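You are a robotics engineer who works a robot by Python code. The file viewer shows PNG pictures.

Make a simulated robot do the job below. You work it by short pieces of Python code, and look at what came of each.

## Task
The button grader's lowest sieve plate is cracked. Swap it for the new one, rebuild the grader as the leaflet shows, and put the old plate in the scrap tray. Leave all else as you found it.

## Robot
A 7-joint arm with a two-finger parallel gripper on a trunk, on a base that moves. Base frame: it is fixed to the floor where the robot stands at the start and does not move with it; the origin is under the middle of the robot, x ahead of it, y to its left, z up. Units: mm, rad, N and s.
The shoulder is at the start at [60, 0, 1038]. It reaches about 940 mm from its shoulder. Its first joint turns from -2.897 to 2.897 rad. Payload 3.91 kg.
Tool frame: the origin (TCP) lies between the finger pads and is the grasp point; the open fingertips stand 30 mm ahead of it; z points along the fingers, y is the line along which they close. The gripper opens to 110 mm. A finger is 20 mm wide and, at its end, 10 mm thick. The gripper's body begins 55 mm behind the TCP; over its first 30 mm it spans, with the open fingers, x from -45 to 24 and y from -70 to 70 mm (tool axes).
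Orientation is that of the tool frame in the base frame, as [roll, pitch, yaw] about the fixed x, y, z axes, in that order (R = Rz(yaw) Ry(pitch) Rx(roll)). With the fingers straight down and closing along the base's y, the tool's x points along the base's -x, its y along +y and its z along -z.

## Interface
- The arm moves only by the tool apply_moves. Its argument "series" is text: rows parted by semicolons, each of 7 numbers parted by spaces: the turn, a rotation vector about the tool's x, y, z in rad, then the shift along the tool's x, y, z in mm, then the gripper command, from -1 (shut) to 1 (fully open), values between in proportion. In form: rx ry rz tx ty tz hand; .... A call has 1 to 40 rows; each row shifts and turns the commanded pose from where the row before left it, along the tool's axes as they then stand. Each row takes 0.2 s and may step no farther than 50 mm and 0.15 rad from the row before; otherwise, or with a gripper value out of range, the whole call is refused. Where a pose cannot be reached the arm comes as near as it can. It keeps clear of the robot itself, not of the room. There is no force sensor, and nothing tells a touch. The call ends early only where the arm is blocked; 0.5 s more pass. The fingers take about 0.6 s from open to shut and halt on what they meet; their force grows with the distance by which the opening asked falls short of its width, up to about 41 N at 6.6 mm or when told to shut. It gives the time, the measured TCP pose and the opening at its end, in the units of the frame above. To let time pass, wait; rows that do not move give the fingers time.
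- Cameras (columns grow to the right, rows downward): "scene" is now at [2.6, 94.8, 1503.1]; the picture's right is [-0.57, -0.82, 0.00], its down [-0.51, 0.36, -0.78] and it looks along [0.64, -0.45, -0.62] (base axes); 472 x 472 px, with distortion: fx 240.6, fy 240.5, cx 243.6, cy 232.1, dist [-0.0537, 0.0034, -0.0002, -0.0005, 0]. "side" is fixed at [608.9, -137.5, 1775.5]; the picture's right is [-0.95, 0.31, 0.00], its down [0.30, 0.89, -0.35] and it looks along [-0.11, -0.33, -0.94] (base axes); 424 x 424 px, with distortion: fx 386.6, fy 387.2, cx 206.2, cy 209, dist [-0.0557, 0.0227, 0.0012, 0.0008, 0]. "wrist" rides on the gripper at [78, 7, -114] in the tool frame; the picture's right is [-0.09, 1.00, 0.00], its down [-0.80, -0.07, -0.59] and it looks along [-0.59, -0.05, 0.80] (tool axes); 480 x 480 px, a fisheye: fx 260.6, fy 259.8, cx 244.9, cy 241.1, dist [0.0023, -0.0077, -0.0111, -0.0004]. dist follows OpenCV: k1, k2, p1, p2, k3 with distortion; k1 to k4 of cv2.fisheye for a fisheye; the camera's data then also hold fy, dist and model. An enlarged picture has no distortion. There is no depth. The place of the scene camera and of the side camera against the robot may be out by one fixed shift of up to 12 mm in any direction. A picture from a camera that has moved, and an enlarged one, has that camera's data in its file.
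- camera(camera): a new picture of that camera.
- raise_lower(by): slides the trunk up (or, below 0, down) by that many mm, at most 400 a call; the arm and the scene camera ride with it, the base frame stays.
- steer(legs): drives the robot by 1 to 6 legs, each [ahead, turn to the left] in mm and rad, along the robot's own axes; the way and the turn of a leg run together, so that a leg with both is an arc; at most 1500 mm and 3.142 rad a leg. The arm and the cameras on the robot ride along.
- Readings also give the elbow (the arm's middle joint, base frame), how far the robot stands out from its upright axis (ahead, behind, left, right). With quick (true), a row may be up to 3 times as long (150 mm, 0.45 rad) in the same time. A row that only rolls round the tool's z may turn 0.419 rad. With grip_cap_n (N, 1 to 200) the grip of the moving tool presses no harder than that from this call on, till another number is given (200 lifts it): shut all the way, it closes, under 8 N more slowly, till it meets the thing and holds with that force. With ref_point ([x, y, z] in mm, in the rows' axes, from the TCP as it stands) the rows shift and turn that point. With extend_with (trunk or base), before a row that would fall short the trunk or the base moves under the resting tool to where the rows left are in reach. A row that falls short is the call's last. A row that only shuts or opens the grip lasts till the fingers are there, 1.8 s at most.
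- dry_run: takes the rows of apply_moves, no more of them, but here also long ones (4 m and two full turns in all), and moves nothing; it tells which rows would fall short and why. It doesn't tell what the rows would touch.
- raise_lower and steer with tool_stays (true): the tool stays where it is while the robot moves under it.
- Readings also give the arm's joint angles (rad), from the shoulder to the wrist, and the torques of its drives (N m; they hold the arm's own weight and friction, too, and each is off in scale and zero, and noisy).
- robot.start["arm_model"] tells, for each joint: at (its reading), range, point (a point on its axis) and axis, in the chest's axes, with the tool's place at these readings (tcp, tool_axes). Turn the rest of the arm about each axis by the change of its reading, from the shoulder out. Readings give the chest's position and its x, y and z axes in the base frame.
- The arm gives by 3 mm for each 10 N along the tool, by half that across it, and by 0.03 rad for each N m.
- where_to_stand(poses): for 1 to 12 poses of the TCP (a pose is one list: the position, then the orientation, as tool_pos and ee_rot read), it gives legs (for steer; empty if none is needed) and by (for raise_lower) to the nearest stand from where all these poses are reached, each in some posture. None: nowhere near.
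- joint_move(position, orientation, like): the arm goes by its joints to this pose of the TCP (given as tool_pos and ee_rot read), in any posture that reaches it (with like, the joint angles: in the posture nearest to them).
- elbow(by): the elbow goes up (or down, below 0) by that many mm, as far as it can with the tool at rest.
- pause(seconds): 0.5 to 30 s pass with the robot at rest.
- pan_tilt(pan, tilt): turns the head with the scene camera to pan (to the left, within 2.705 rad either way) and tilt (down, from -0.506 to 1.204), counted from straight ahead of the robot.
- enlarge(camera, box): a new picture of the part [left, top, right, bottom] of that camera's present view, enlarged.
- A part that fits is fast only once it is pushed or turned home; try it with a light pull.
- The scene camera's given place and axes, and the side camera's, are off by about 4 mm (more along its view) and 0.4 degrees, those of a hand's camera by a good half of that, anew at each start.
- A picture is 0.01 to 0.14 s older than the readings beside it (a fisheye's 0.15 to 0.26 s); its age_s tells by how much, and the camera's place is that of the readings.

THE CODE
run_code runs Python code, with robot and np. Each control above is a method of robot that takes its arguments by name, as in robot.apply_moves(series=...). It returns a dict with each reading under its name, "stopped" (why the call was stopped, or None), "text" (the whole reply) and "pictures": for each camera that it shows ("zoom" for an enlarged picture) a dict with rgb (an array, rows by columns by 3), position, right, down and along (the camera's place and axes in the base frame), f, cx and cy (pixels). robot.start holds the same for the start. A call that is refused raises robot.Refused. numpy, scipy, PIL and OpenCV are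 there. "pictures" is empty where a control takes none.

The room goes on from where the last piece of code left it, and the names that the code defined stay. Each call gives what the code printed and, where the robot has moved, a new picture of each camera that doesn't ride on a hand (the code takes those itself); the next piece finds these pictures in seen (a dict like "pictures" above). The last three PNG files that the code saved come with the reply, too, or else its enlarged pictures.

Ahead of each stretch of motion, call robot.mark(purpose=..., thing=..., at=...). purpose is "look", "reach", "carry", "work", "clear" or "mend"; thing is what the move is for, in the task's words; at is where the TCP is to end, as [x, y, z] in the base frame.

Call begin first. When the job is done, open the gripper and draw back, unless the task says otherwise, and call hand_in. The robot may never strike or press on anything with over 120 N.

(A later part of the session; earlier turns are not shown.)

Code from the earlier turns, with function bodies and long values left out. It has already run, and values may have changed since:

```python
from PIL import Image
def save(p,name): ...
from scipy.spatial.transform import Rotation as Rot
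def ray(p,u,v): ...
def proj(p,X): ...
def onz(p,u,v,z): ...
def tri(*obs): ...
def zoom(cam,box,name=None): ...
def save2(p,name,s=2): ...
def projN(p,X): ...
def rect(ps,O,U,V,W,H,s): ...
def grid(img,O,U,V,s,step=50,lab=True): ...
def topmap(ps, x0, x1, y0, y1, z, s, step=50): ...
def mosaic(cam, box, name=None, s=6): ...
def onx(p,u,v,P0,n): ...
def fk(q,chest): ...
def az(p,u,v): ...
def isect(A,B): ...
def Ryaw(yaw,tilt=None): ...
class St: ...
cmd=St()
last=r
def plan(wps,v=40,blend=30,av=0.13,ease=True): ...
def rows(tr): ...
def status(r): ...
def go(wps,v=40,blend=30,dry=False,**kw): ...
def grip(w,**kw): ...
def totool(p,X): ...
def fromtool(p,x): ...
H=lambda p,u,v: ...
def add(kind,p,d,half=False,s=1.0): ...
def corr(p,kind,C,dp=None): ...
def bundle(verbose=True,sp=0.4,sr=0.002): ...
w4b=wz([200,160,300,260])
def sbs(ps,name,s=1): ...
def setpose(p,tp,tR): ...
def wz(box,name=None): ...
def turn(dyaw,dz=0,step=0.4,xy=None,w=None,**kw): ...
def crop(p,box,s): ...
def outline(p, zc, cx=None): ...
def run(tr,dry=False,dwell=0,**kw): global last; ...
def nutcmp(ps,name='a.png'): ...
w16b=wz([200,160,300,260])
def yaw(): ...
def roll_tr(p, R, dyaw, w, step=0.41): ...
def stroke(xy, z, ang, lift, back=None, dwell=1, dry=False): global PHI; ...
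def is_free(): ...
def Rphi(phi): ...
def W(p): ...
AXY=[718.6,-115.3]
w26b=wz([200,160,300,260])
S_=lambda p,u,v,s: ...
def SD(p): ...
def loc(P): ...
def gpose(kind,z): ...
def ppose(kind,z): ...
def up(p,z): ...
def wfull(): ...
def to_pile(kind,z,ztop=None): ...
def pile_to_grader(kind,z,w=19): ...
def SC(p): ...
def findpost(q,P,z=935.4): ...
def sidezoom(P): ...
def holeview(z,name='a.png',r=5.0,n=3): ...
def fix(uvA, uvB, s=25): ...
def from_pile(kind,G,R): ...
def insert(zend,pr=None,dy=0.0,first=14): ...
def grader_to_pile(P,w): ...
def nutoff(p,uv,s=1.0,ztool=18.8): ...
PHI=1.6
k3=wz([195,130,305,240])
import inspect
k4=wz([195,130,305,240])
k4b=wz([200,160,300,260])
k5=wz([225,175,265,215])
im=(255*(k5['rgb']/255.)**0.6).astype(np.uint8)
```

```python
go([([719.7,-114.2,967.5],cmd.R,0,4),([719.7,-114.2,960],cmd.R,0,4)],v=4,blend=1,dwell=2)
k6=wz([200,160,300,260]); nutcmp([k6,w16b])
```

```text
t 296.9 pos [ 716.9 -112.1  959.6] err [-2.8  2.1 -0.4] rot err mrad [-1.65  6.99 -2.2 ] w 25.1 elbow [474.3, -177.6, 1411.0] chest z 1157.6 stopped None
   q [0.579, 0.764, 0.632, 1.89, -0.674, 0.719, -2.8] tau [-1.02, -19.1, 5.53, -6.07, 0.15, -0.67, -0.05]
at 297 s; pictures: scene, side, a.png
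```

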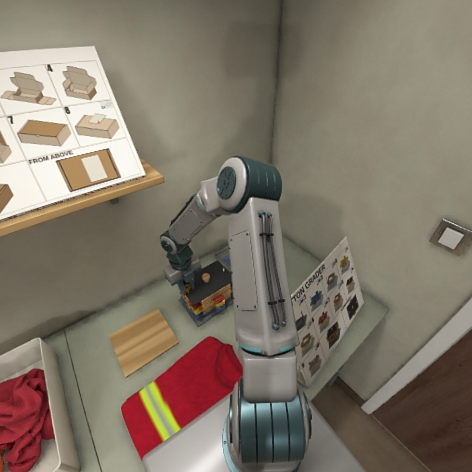

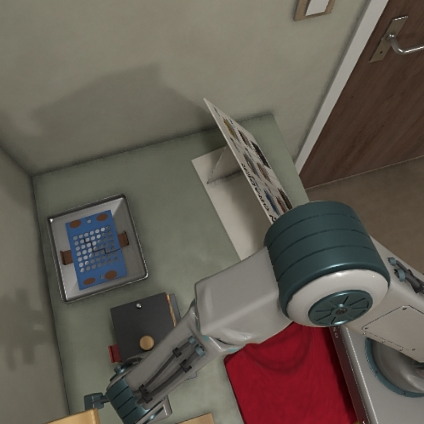

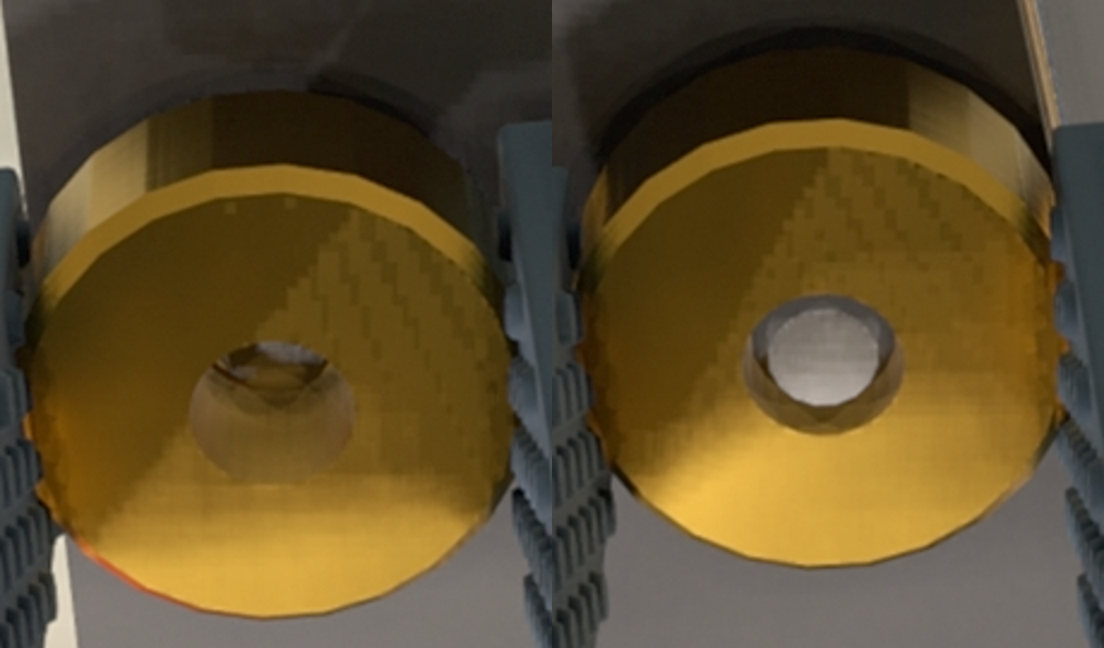

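```python
k7=wz([200,160,300,260]); nutcmp([k7,w26b,w4b])
for p in (k7,w16b,w26b,w4b): print(p['tp'], np.round(p['tR'].as_euler('xyz'),3))
print(nutoff(w16b,(110+273/2.4,100+365/2.4),1,19.2))
```

```text
[ 719.7 -114.2  960. ] [3.14 0.   0.01]
[ 714.  -269.4  957. ] [ 3.14  0.   -0.16]
[ 718.6 -115.3  954.6] [-3.14  0.    0.36]
[ 713.5 -269.   954.2] [-3.14  0.   -1.6 ]
[ 2.48  0.24 19.2 ]
at 297 s; pictures: a.png
```

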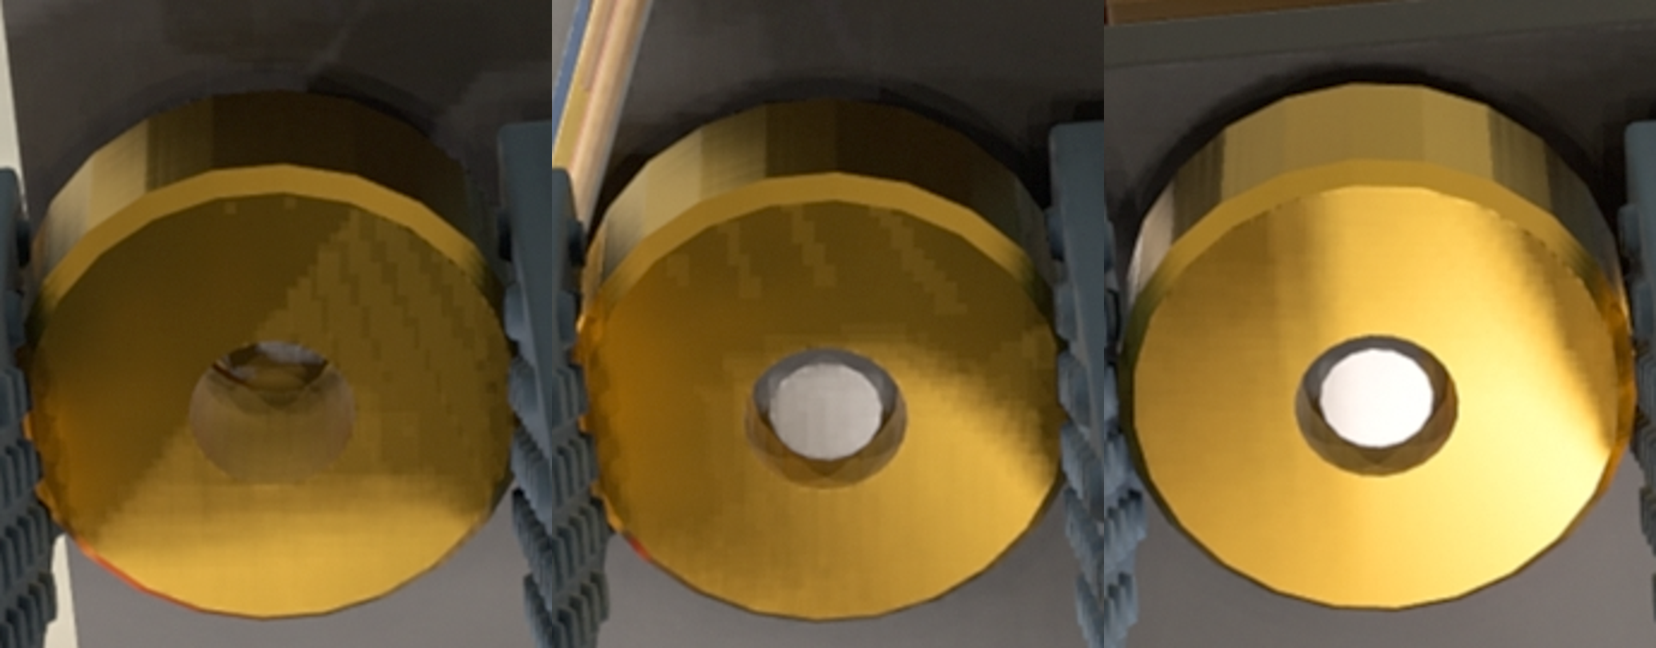

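```python
robot.mark(purpose='work',thing='left nut',at=[718.6,-115.3,955])
go([([719.0,-114.9,955.8],cmd.R,0,2)],v=2,blend=1,dwell=2)
k8=wz([200,160,300,260]); nutcmp([k7,k8,w26b])
```

```text
t 298.0 pos [ 716.  -113.4  959.4] err [-3.   1.5  3.6] rot err mrad [-3.62  3.97 -2.2 ] w 25.1 elbow [476.3, -177.3, 1412.0] chest z 1157.7 stopped None
   q [0.579, 0.768, 0.627, 1.892, -0.679, 0.712, -2.798] tau [-0.67, -16.24, 4.22, -4.31, 0.07, -0.63, -0.06]
at 298 s; pictures: scene, side, a.png
```

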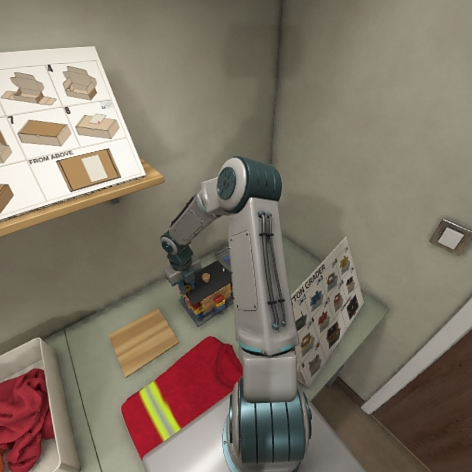

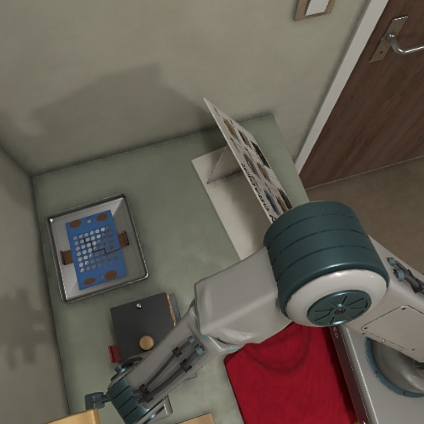

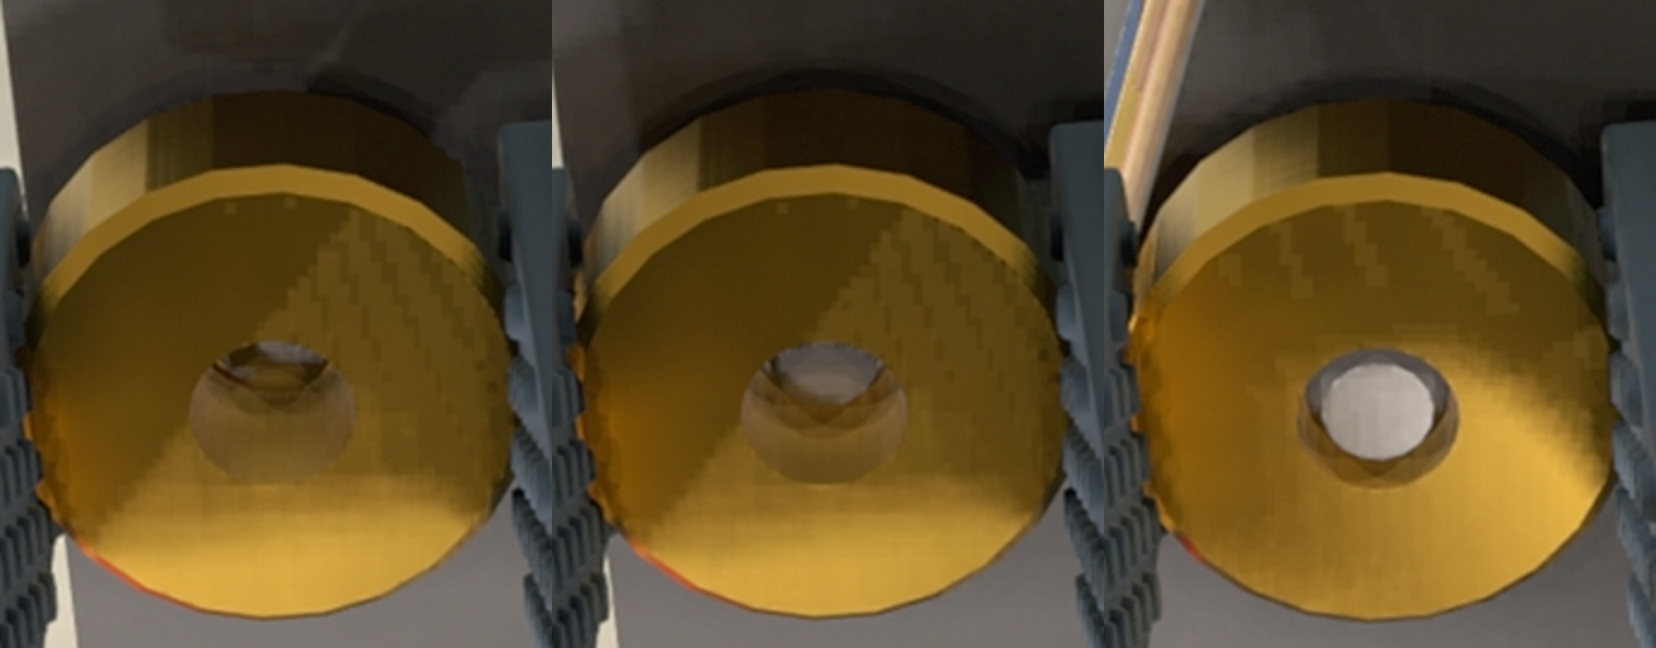

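```python
def screw(xy,dz,ang):
    global PHI
    p=np.array([*xy,cmd.p[2]+dz]); R=Rot.from_rotvec([0,0,-0.12])*cmd.R
    tr=[(p,R,0)]+roll_tr(p,R,ang+0.12,0)
    run(tr,dwell=1); PHI+=ang
screw(AXY,-0.5,-6.28)
k9=wz([200,160,300,260]); nutcmp([k8,k9,w26b]); print(PHI)
```

```text
t 302.0 pos [ 716.2 -113.4  957.2] err [-2.4  1.9  1.9] rot err mrad [-0.58 -1.01  5.61] w 25.1 elbow [530.7, 86.6, 1381.6] chest z 1156.4 stopped None
   q [-0.534, 0.874, -0.866, 1.899, 0.918, 0.827, 2.187] tau [0.59, -16.55, -5.21, -3.73, -0.32, -0.23, 0.01]
-4.68
at 302 s; pictures: scene, side, a.png
```

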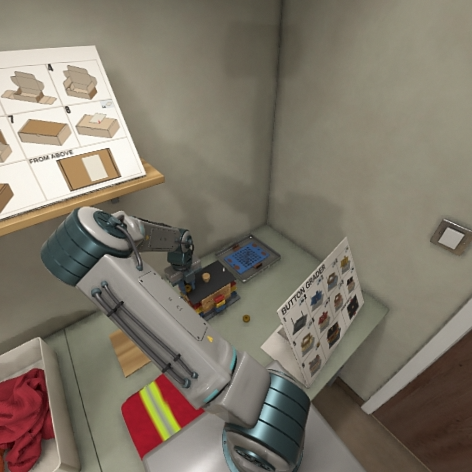

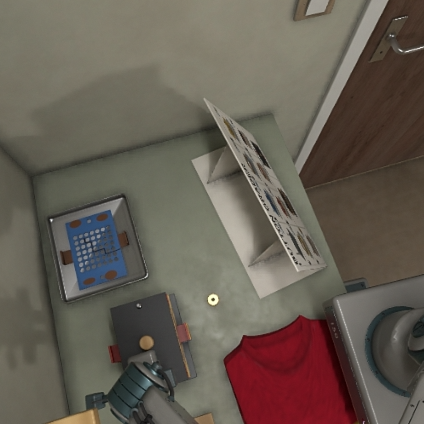

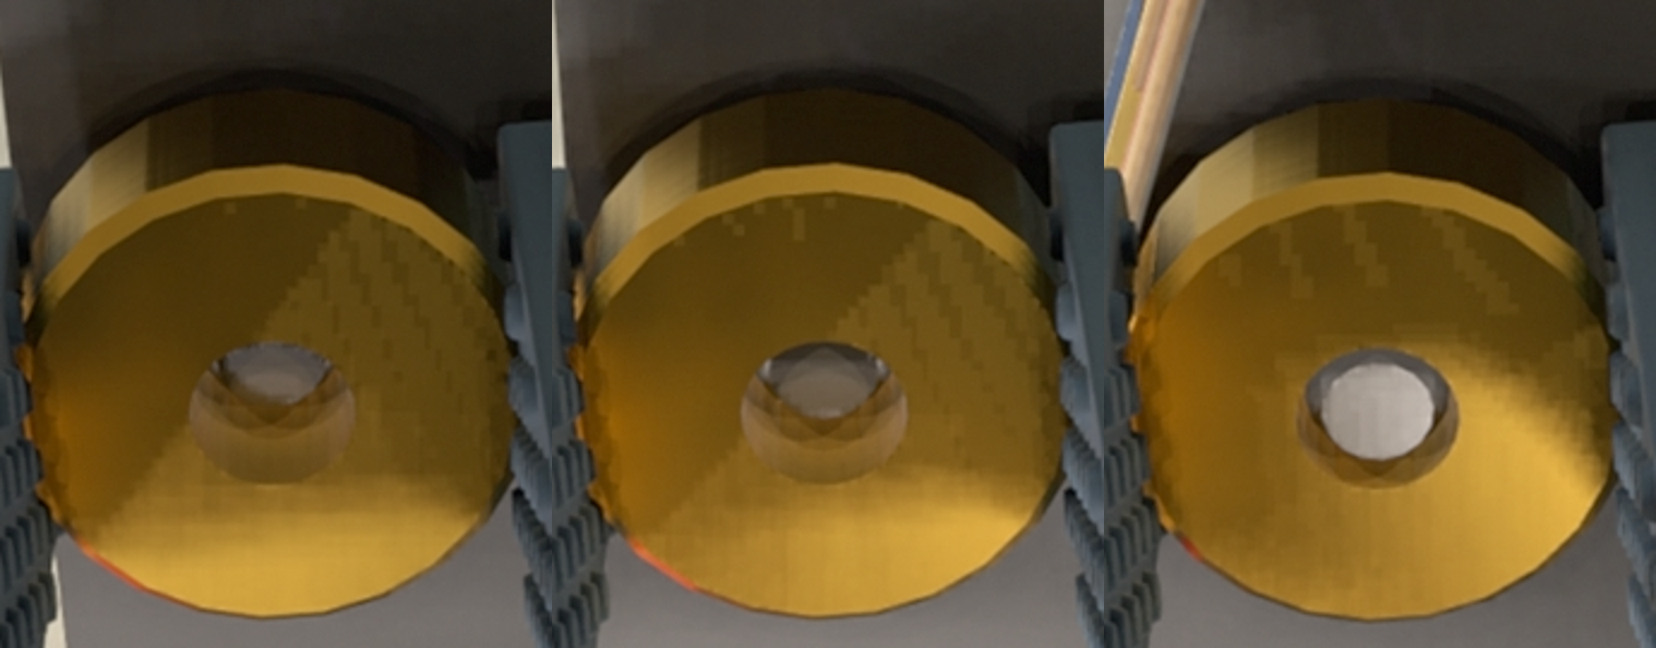

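```python
stroke(AXY,958.4,-6.283,-1.6)
k10=wz([200,160,300,260])
stroke(AXY,957.1,-6.283,-1.6)
k11=wz([200,160,300,260]); nutcmp([k10,k11,w26b]); print(PHI)
```

```text
t 307.0 pos [ 716.5 -112.2  958.8] err [-2.1  3.1  0.4] rot err mrad [-0.58 -1.01  5.8 ] w 25.1 elbow [474.0, -180.5, 1409.1] chest z 1157.6 stopped None
   q [0.59, 0.768, 0.639, 1.897, -0.689, 0.709, -2.798] tau [0.7, -18.81, 3.3, -5.46, -0.31, 0.03, 0.06]
t 311.0 pos [ 716.7 -112.1  957.3] err [-1.9  3.2  0.5] rot err mrad [-0.54 -4.01  2.61] w 25.1 elbow [531.4, 87.0, 1382.8] chest z 1157.4 stopped None
   q [-0.531, 0.871, -0.86, 1.899, 0.916, 0.82, 2.192] tau [0.74, -17.18, -5.46, -5.21, 0.09, -0.66, 0.06]
t 316.0 pos [ 716.6 -112.1  957.3] err [-2.   3.2  0.2] rot err mrad [ 0.61 -1.99 -3.2 ] w 25.1 elbow [475.2, -173.3, 1410.7] chest z 1156.5 stopped None
   q [0.572, 0.759, 0.614, 1.899, -0.667, 0.696, -2.808] tau [-0.01, -19.5, 3.8, -5.67, -0.15, -0.12, 0.06]
t 320.0 pos [ 716.1 -112.5  956. ] err [-2.5  2.8  0.5] rot err mrad [ 0.65 -4.99 -1.39] w 25.1 elbow [532.8, 92.8, 1378.1] chest z 1157.3 stopped None
   q [-0.543, 0.885, -0.878, 1.901, 0.941, 0.829, 2.178] tau [0.68, -18.78, -5.49, -6.09, 0.06, -0.56, 0.05]
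-4.68
at 320 s; pictures: scene, side, a.png
```

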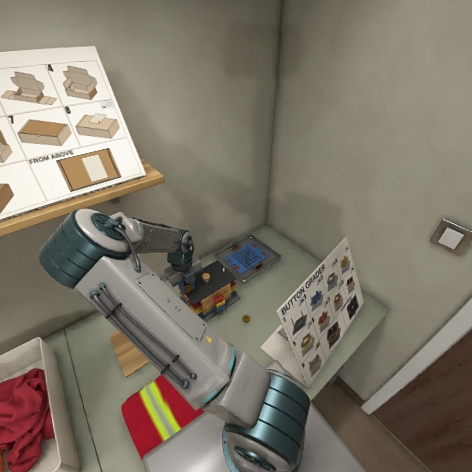

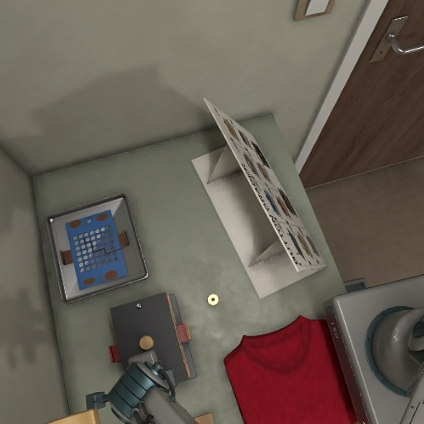

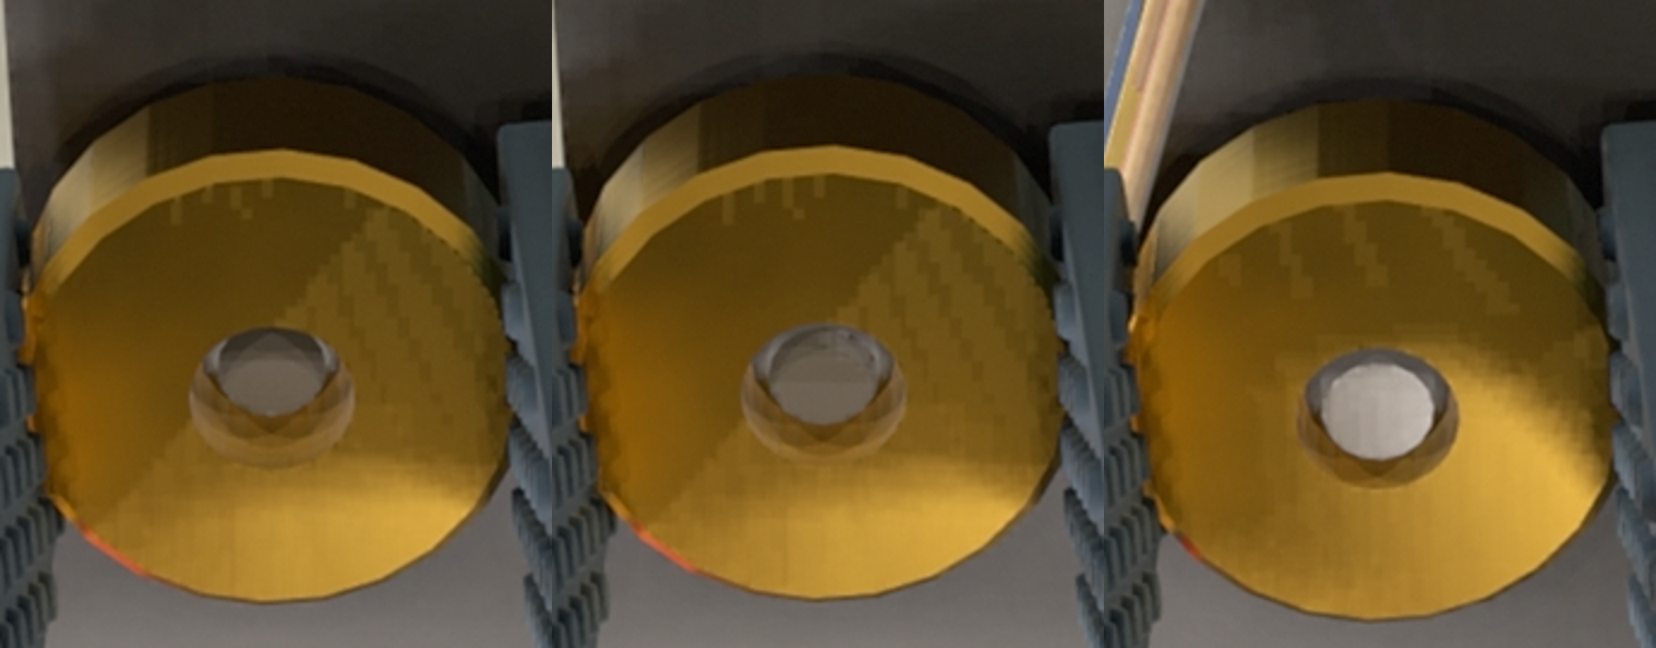

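```python
stroke(AXY,955.9,-4.7,-1.3,back=-6.283)
k12=wz([200,160,300,260]); nutcmp([k11,k12,w26b]); print(PHI)
```

```text
t 325.0 pos [ 716.6 -111.9  956.1] err [-2.   3.4  0.2] rot err mrad [ 2.65 -4.97 -0.2 ] w 25.1 elbow [476.0, -174.8, 1410.4] chest z 1157.2 stopped None
   q [0.572, 0.763, 0.613, 1.901, -0.67, 0.688, -2.808] tau [0.84, -19.25, 3.81, -5.64, -0.08, 0.12, 0.01]
t 328.2 pos [ 717.  -113.5  954. ] err [-1.6  1.8 -0.6] rot err mrad [ 1.08 -3.57 -5.39] w 25.1 elbow [518.9, 19.4, 1416.1] chest z 1157.4 stopped None
   q [-0.295, 0.738, -0.522, 1.899, 0.586, 0.656, 0.86] tau [1.23, -18.5, -3.82, -5.22, -0.18, -0.17, 0.07]
-3.0969999999999995
at 328 s; pictures: scene, side, a.png
```

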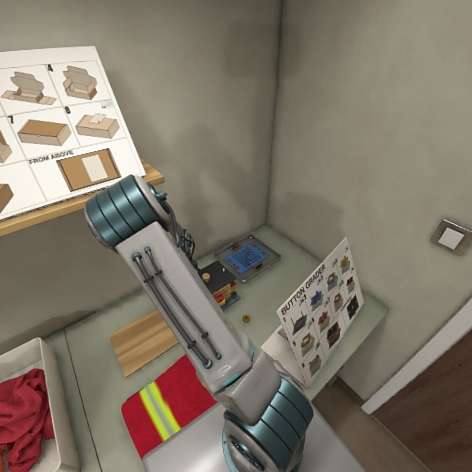

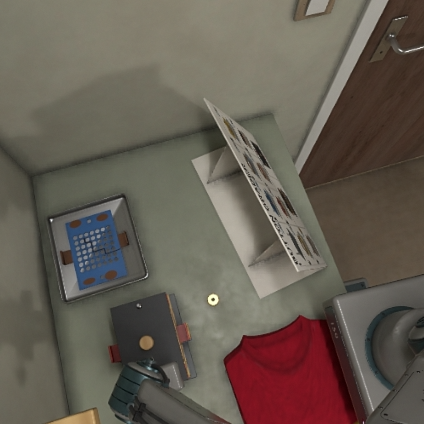

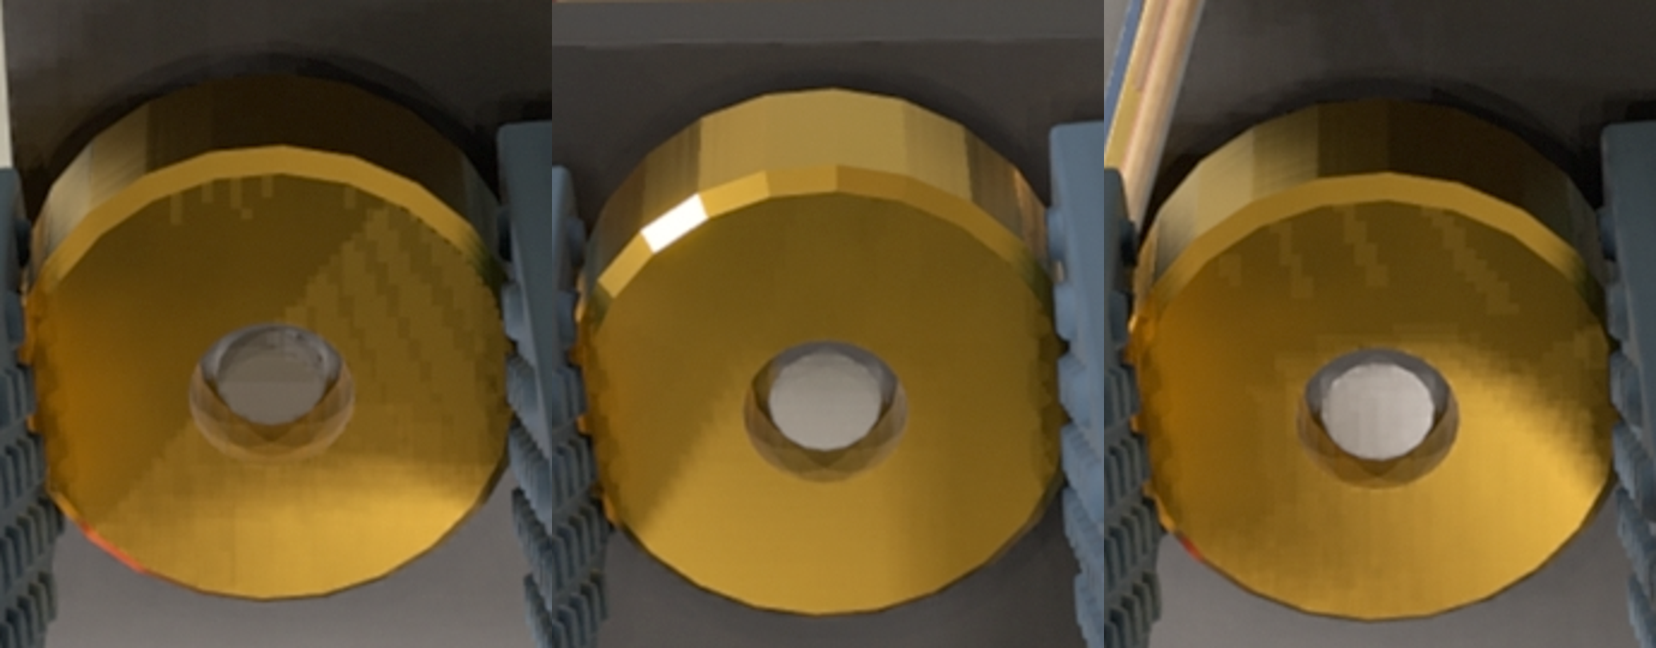

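```python
def tighten(steps,lim=0.3):
    global PHI
    for a in steps:
        r=turn(-a,dz=-0.1*a); PHI-=a
        t=r['joint torques'][6]; print('  PHI',round(PHI,2),'tau7',t,'w',r['width'],r["joints allow a turn about the tool's z of"])
        if abs(t)>lim: break
tighten([0.8,0.35,0.3,0.25,0.2])
k13=wz([200,160,300,260]); nutcmp([k12,k13,w26b])
```

```text
t 329.1 pos [ 716.8 -113.4  953.8] err [-1.8   1.9  -0.72] rot err mrad [ 0.31 -3.95 -7.39] w 25.1 elbow [526.2, 62.4, 1398.1] chest z 1157.7 stopped None
   q [-0.436, 0.81, -0.721, 1.901, 0.796, 0.738, 1.503] tau [1.39, -18.44, -5.87, -5.11, -0.15, -0.86, 0.01]
  PHI -3.9 tau7 0.01 w 25.1 [1.745, -6.109]
t 329.7 pos [ 716.9 -113.3  953.8] err [-1.7   2.   -0.69] rot err mrad [ 2.68 -4.26 -3.39] w 25.1 elbow [529.8, 74.2, 1392.8] chest z 1157.6 stopped None
   q [-0.483, 0.845, -0.791, 1.897, 0.86, 0.78, 1.803] tau [1.4, -18.31, -6.13, -5.79, -0.18, -0.78, 0.0]
  PHI -4.25 tau7 0.0 w 25.1 [1.396, -6.283]
t 330.2 pos [ 716.8 -113.3  953.7] err [-1.8   2.   -0.75] rot err mrad [ 3.14 -3.59 -3.38] w 25.1 elbow [529.5, 83.6, 1384.2] chest z 1157.6 stopped None
   q [-0.518, 0.873, -0.845, 1.899, 0.916, 0.813, 2.061] tau [1.48, -18.37, -6.74, -5.4, -0.12, -0.85, 0.06]
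  PHI -4.55 tau7 0.06 w 25.1 [1.047, -6.283]
t 330.8 pos [ 716.8 -113.2  953.7] err [-1.8   2.1  -0.73] rot err mrad [ 0.27 -3.05 -1.39] w 25.1 elbow [535.3, 92.7, 1375.6] chest z 1157.6 stopped None
   q [-0.548, 0.897, -0.888, 1.899, 0.958, 0.84, 2.281] tau [1.5, -18.3, -6.77, -5.38, -0.01, -0.81, 0.03]
  PHI -4.8 tau7 0.03 w 25.1 [0.873, -6.283]
t 331.4 pos [ 716.8 -113.1  953.6] err [-1.8   2.2  -0.81] rot err mrad [ 1.57 -3.64 -0.39] w 25.1 elbow [531.7, 101.3, 1372.8] chest z 1157.6 stopped None
   q [-0.567, 0.918, -0.922, 1.901, 0.991, 0.862, 2.461] tau [2.16, -17.73, -7.5, -4.26, -0.38, -0.85, 0.08]
  PHI -5.0 tau7 0.08 w 25.1 [0.698, -6.283]
at 331 s; pictures: scene, side, a.png
```

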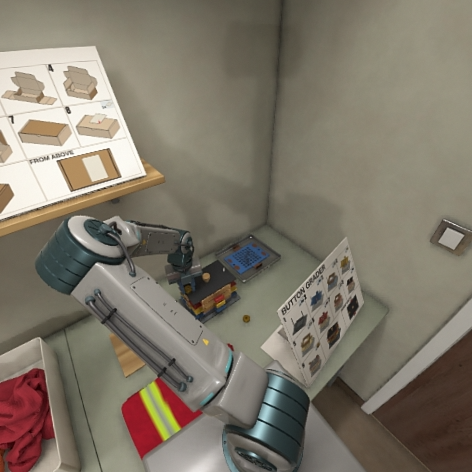

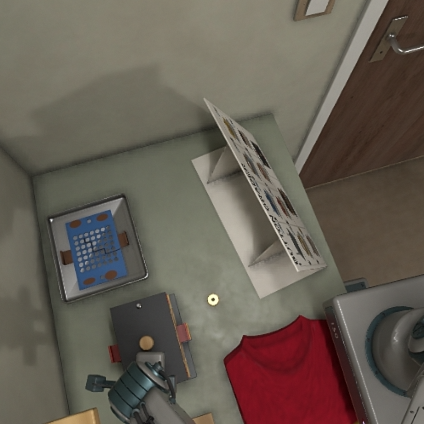

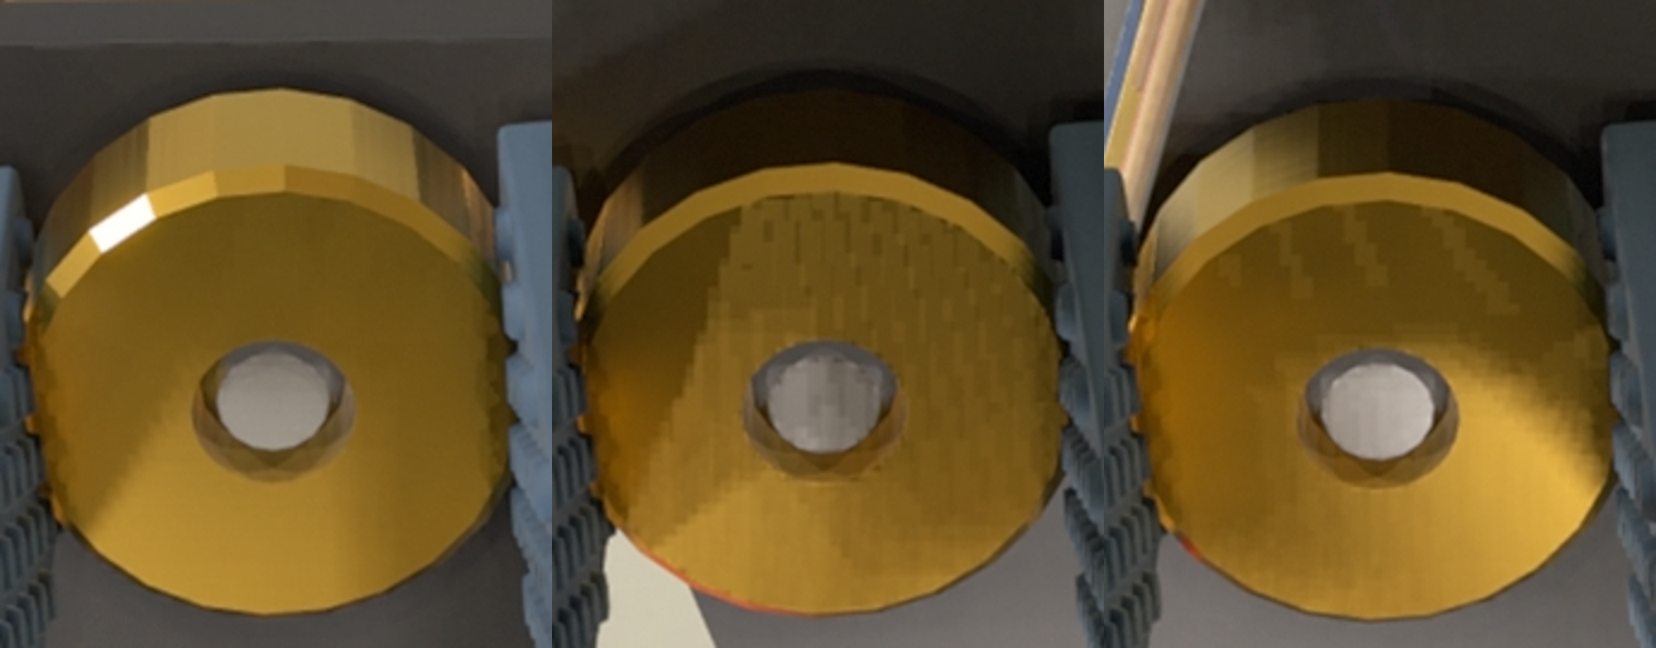

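```python
tighten([0.15,0.15,0.15])
k14=wz([200,160,300,260]); nutcmp([k13,k14,w26b])
```

```text
t 332.0 pos [ 716.8 -113.1  953.6] err [-1.8  2.2 -0.8] rot err mrad [ 1.44 -2.94 -4.39] w 25.1 elbow [533.4, 108.5, 1366.7] chest z 1157.6 stopped None
   q [-0.585, 0.932, -0.946, 1.901, 1.014, 0.878, 2.599] tau [1.12, -17.9, -6.87, -3.8, -0.23, -0.5, 0.05]
  PHI -5.15 tau7 0.05 w 25.1 [0.524, -6.283]
t 332.6 pos [ 716.8 -113.   953.6] err [-1.8   2.3  -0.78] rot err mrad [-0.72 -5.59 -4.38] w 25.1 elbow [536.3, 117.7, 1359.8] chest z 1157.7 stopped None
   q [-0.609, 0.96, -0.99, 1.901, 1.052, 0.909, 2.726] tau [1.65, -17.68, -7.8, -3.27, -0.47, -0.52, 0.06]
  PHI -5.3 tau7 0.06 w 25.1 [0.349, -6.283]
t 333.2 pos [ 716.8 -113.   953.5] err [-1.8   2.3  -0.87] rot err mrad [-0.84 -4.69  4.62] w 25.1 elbow [535.6, 119.9, 1352.2] chest z 1157.7 stopped None
   q [-0.62, 0.976, -1.009, 1.901, 1.07, 0.925, 2.859] tau [0.84, -17.74, -7.19, -3.31, -0.27, -0.39, 0.01]
  PHI -5.45 tau7 0.01 w 25.1 [0.175, -6.283]
at 333 s; pictures: scene, side, a.png
```

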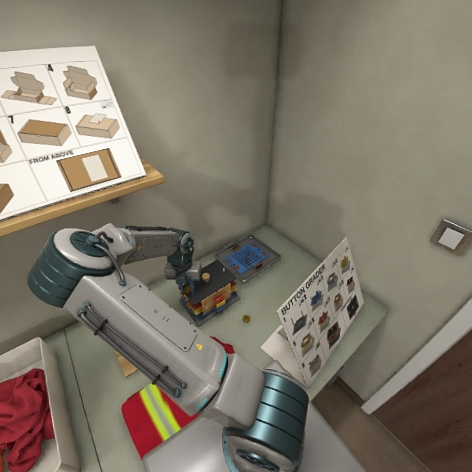

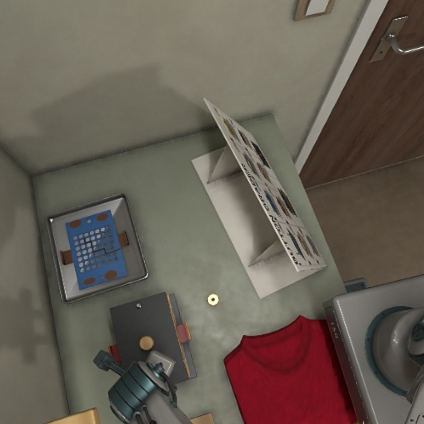

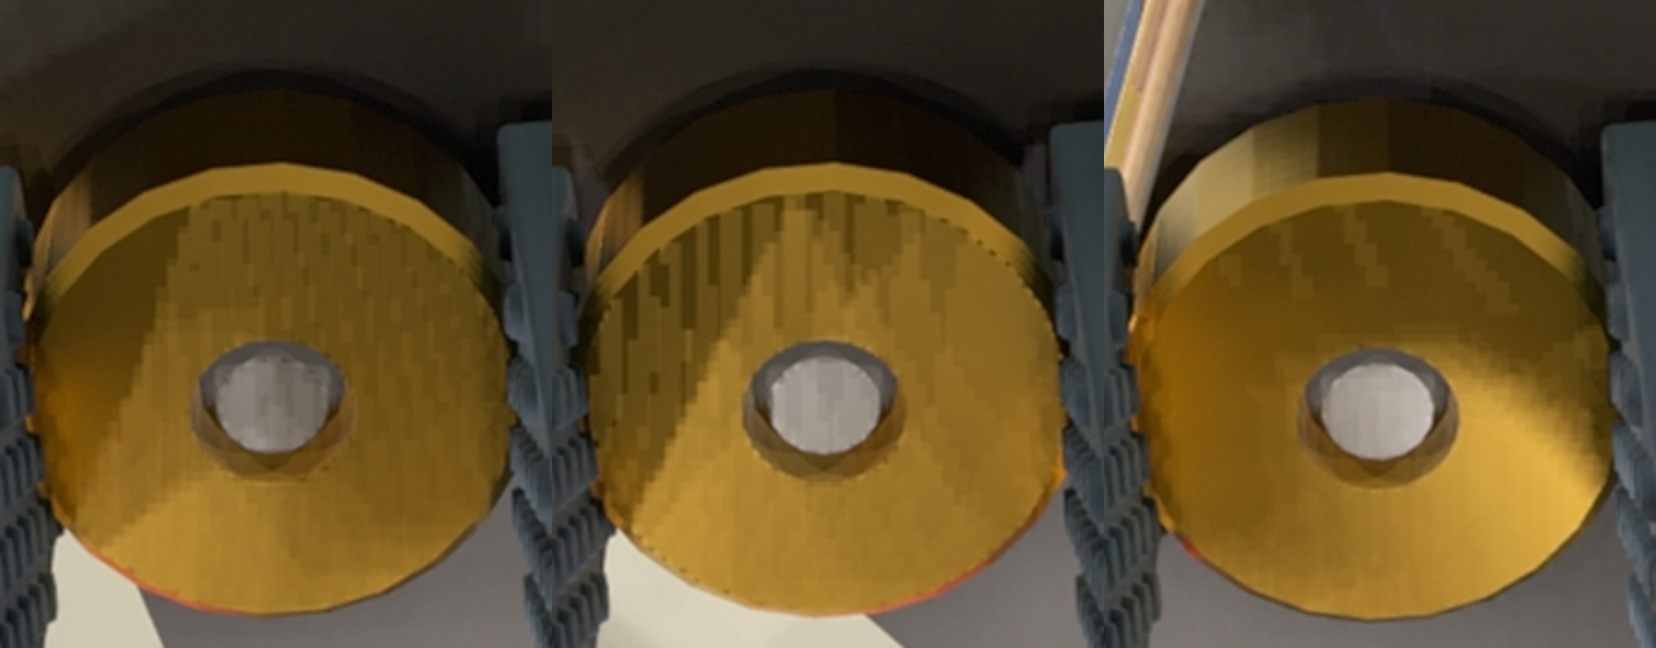

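```python
stroke(AXY,954.6,-0.3,-0.5,back=-5.498,dwell=0)
print(PHI)
if abs(last['joint torques'][6])<0.3: tighten([0.3,0.3,0.3])
k15=wz([200,160,300,260]); nutcmp([k14,k15,w4b])
```

```text
t 337.7 pos [ 717.1 -113.7  954.5] err [-1.5  1.6 -0.1] rot err mrad [-0.95 -1.62  3.8 ] w 25.1 elbow [487.5, -108.4, 1430.5] chest z 1158.0 stopped None
   q [0.288, 0.682, 0.237, 1.897, -0.272, 0.592, -1.581] tau [-0.21, -19.62, 1.69, -5.28, 0.02, -0.06, 0.04]
t 338.7 pos [ 716.9 -113.7  954.4] err [-1.7  1.6  0.3] rot err mrad [-2.62 -1.97  0.8 ] w 25.1 elbow [495.0, -95.8, 1432.6] chest z 1158.1 stopped None
   q [0.232, 0.675, 0.164, 1.895, -0.19, 0.583, -1.346] tau [-0.44, -18.72, 1.13, -5.28, 0.1, -0.28, 0.02]
-0.24899999999999967
t 339.2 pos [ 716.8 -113.6  954.4] err [-1.8   1.7   0.33] rot err mrad [-2.54 -0.27  1.8 ] w 25.1 elbow [493.7, -85.4, 1431.8] chest z 1158.0 stopped None
   q [0.175, 0.67, 0.091, 1.897, -0.108, 0.578, -1.114] tau [-0.44, -19.77, 1.59, -5.73, 0.07, -0.36, 0.03]
  PHI -0.55 tau7 0.03 w 25.1 [5.061, -2.618]
t 339.8 pos [ 716.6 -113.5  954.3] err [-2.    1.8   0.26] rot err mrad [-3.27 -0.15  0.8 ] w 25.1 elbow [498.3, -66.6, 1431.4] chest z 1158.0 stopped None
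   q [0.119, 0.668, 0.019, 1.897, -0.026, 0.576, -0.885] tau [-0.59, -20.01, 0.24, -5.94, -0.03, -0.35, 0.05]
  PHI -0.85 tau7 0.05 w 25.1 [4.887, -2.967]
t 340.4 pos [ 716.6 -113.4  954.3] err [-2.    1.9   0.29] rot err mrad [-2.25  1.22  1.8 ] w 25.1 elbow [503.6, -59.1, 1432.7] chest z 1158.0 stopped None
   q [0.063, 0.67, -0.052, 1.897, 0.058, 0.576, -0.654] tau [0.07, -19.91, -0.05, -5.63, -0.02, -0.34, 0.07]
  PHI -1.15 tau7 0.07 w 25.1 [4.538, -3.316]
at 340 s; pictures: scene, side, a.png
```

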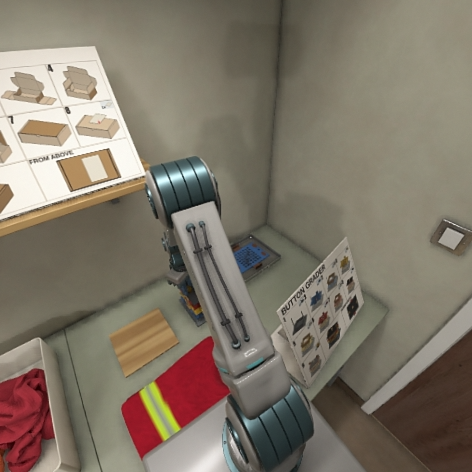

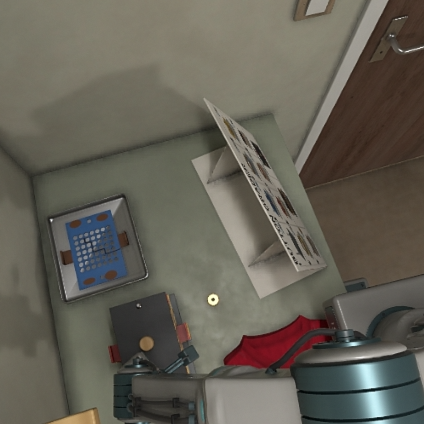

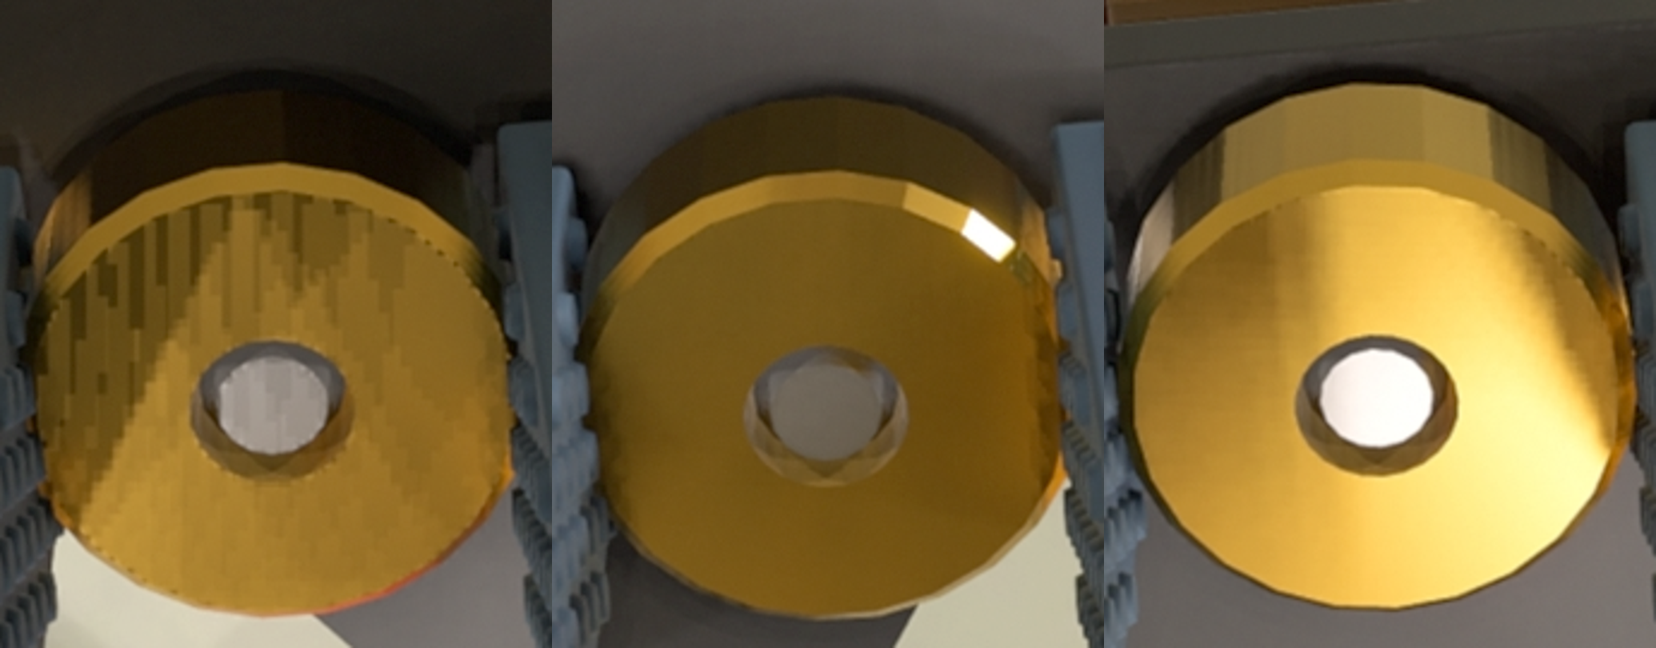

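```python
tighten([0.4,0.4,0.4,0.4],lim=0.2)
k16=wz([200,160,300,260]); nutcmp([k15,k16,w4b])
```

```text
t 341.1 pos [ 716.5 -113.1  954.2] err [-2.1   2.2   0.23] rot err mrad [-0.59 -1.    2.8 ] w 25.1 elbow [506.5, -38.4, 1432.4] chest z 1157.4 stopped None
   q [-0.031, 0.674, -0.173, 1.897, 0.192, 0.586, -0.37] tau [0.77, -19.5, -2.03, -5.21, -0.11, -0.24, 0.09]
  PHI -1.55 tau7 0.09 w 25.1 [4.189, -3.665]
t 341.7 pos [ 716.3 -113.   954.3] err [-2.3   2.3   0.37] rot err mrad [-2.78  0.07  8.61] w 25.1 elbow [508.4, -23.5, 1426.3] chest z 1157.5 stopped None
   q [-0.106, 0.686, -0.269, 1.897, 0.298, 0.599, -0.063] tau [0.46, -18.09, -2.0, -4.24, 0.06, -0.2, 0.27]
  PHI -1.95 tau7 0.27 w 25.1 [3.665, -4.014]
at 342 s; pictures: scene, side, a.png
```

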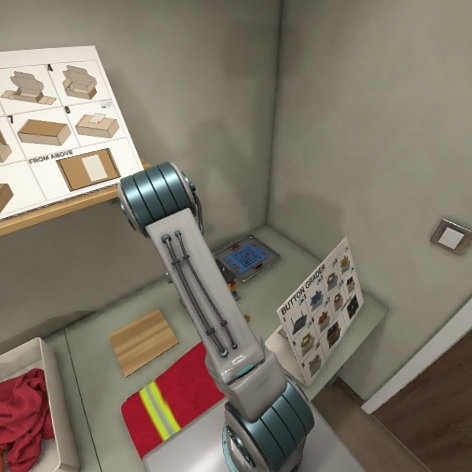

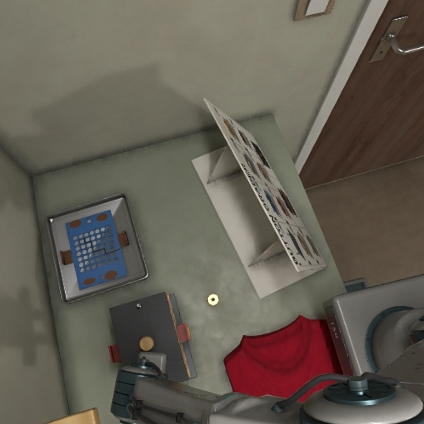

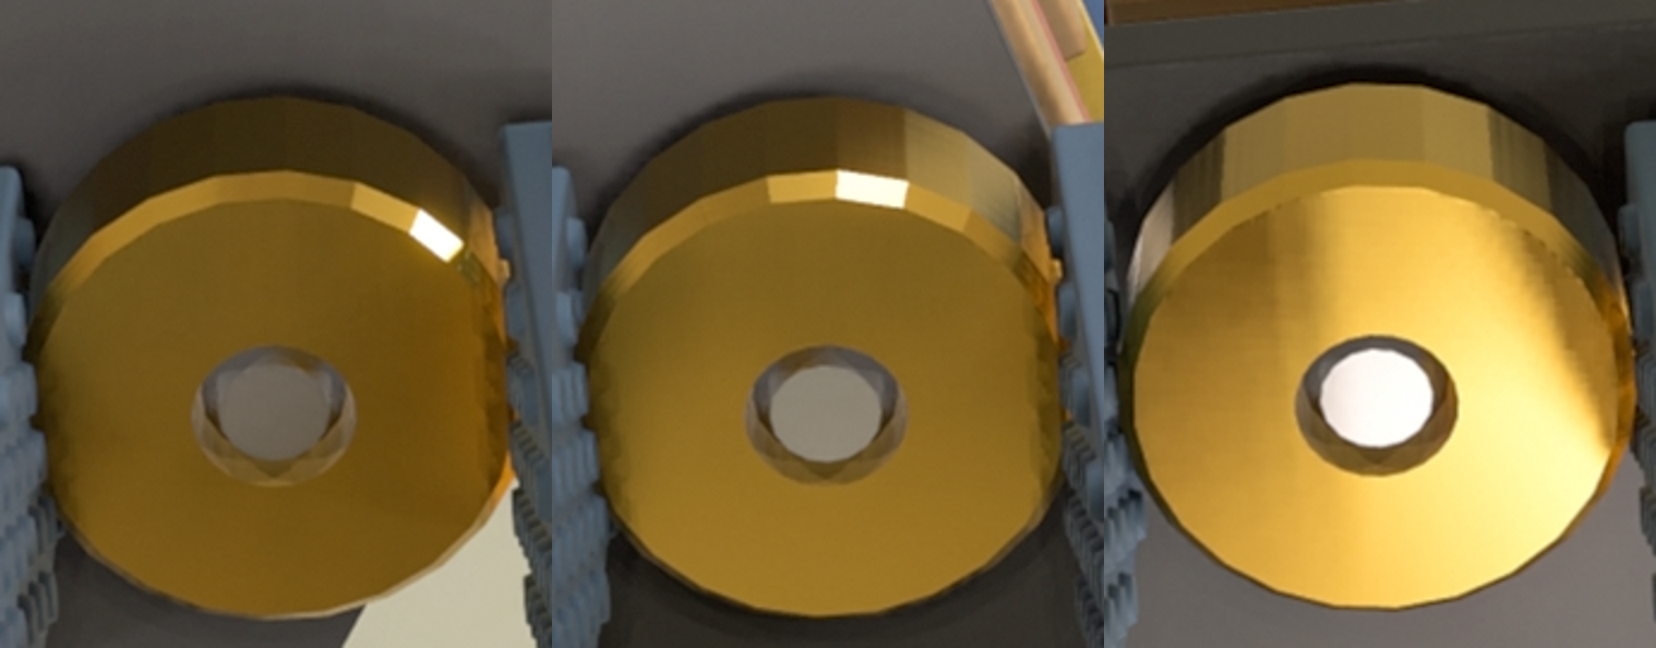

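```python
m1=mosaic('side',[100,282,205,402],'a.png',8)
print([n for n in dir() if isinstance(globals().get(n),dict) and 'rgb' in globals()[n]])
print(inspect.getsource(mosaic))
k16f=wfull(); save(k16f,'b.png')
```

```text
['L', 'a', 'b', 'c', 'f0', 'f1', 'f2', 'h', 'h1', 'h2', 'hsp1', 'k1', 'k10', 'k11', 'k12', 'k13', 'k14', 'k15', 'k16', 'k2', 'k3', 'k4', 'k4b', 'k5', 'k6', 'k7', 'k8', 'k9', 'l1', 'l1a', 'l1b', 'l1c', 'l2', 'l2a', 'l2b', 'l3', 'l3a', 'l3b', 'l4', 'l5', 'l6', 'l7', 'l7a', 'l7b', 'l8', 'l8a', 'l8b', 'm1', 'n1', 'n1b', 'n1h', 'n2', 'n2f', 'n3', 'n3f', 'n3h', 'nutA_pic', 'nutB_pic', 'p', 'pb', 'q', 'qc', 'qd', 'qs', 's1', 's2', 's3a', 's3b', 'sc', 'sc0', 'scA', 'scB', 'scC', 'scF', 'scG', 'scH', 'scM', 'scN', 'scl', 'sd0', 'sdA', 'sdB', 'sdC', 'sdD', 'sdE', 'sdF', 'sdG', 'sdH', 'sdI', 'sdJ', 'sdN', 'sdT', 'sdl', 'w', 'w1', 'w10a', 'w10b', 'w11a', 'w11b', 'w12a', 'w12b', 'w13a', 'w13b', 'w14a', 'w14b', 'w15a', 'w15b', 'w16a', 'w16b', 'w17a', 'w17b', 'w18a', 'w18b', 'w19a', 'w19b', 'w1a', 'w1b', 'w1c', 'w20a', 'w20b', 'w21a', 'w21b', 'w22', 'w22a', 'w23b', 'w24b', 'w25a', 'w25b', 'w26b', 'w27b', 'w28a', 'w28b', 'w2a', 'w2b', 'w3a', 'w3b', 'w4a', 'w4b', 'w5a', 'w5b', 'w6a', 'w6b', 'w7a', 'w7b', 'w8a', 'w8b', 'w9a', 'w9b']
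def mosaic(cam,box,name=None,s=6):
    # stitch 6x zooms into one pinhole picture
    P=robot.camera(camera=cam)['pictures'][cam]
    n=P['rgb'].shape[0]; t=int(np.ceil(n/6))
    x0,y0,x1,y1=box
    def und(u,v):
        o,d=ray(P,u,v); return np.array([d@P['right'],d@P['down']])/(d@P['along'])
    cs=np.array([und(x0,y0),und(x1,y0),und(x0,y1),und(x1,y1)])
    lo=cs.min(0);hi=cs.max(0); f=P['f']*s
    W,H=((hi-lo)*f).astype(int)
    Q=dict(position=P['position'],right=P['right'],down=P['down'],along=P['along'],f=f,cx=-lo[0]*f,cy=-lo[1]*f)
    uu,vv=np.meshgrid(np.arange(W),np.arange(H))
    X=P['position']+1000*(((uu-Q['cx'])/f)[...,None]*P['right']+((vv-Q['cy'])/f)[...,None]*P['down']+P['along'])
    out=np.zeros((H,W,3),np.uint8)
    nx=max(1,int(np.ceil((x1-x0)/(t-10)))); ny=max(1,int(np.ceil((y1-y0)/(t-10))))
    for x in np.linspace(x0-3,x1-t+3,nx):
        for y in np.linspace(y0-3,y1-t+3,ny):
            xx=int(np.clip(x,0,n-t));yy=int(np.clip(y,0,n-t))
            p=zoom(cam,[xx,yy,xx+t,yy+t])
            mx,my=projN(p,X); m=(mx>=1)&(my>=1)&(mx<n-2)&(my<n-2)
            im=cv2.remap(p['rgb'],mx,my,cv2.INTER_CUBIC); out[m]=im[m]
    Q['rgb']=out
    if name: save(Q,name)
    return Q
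at 342 s; pictures: a.png, b.png
```

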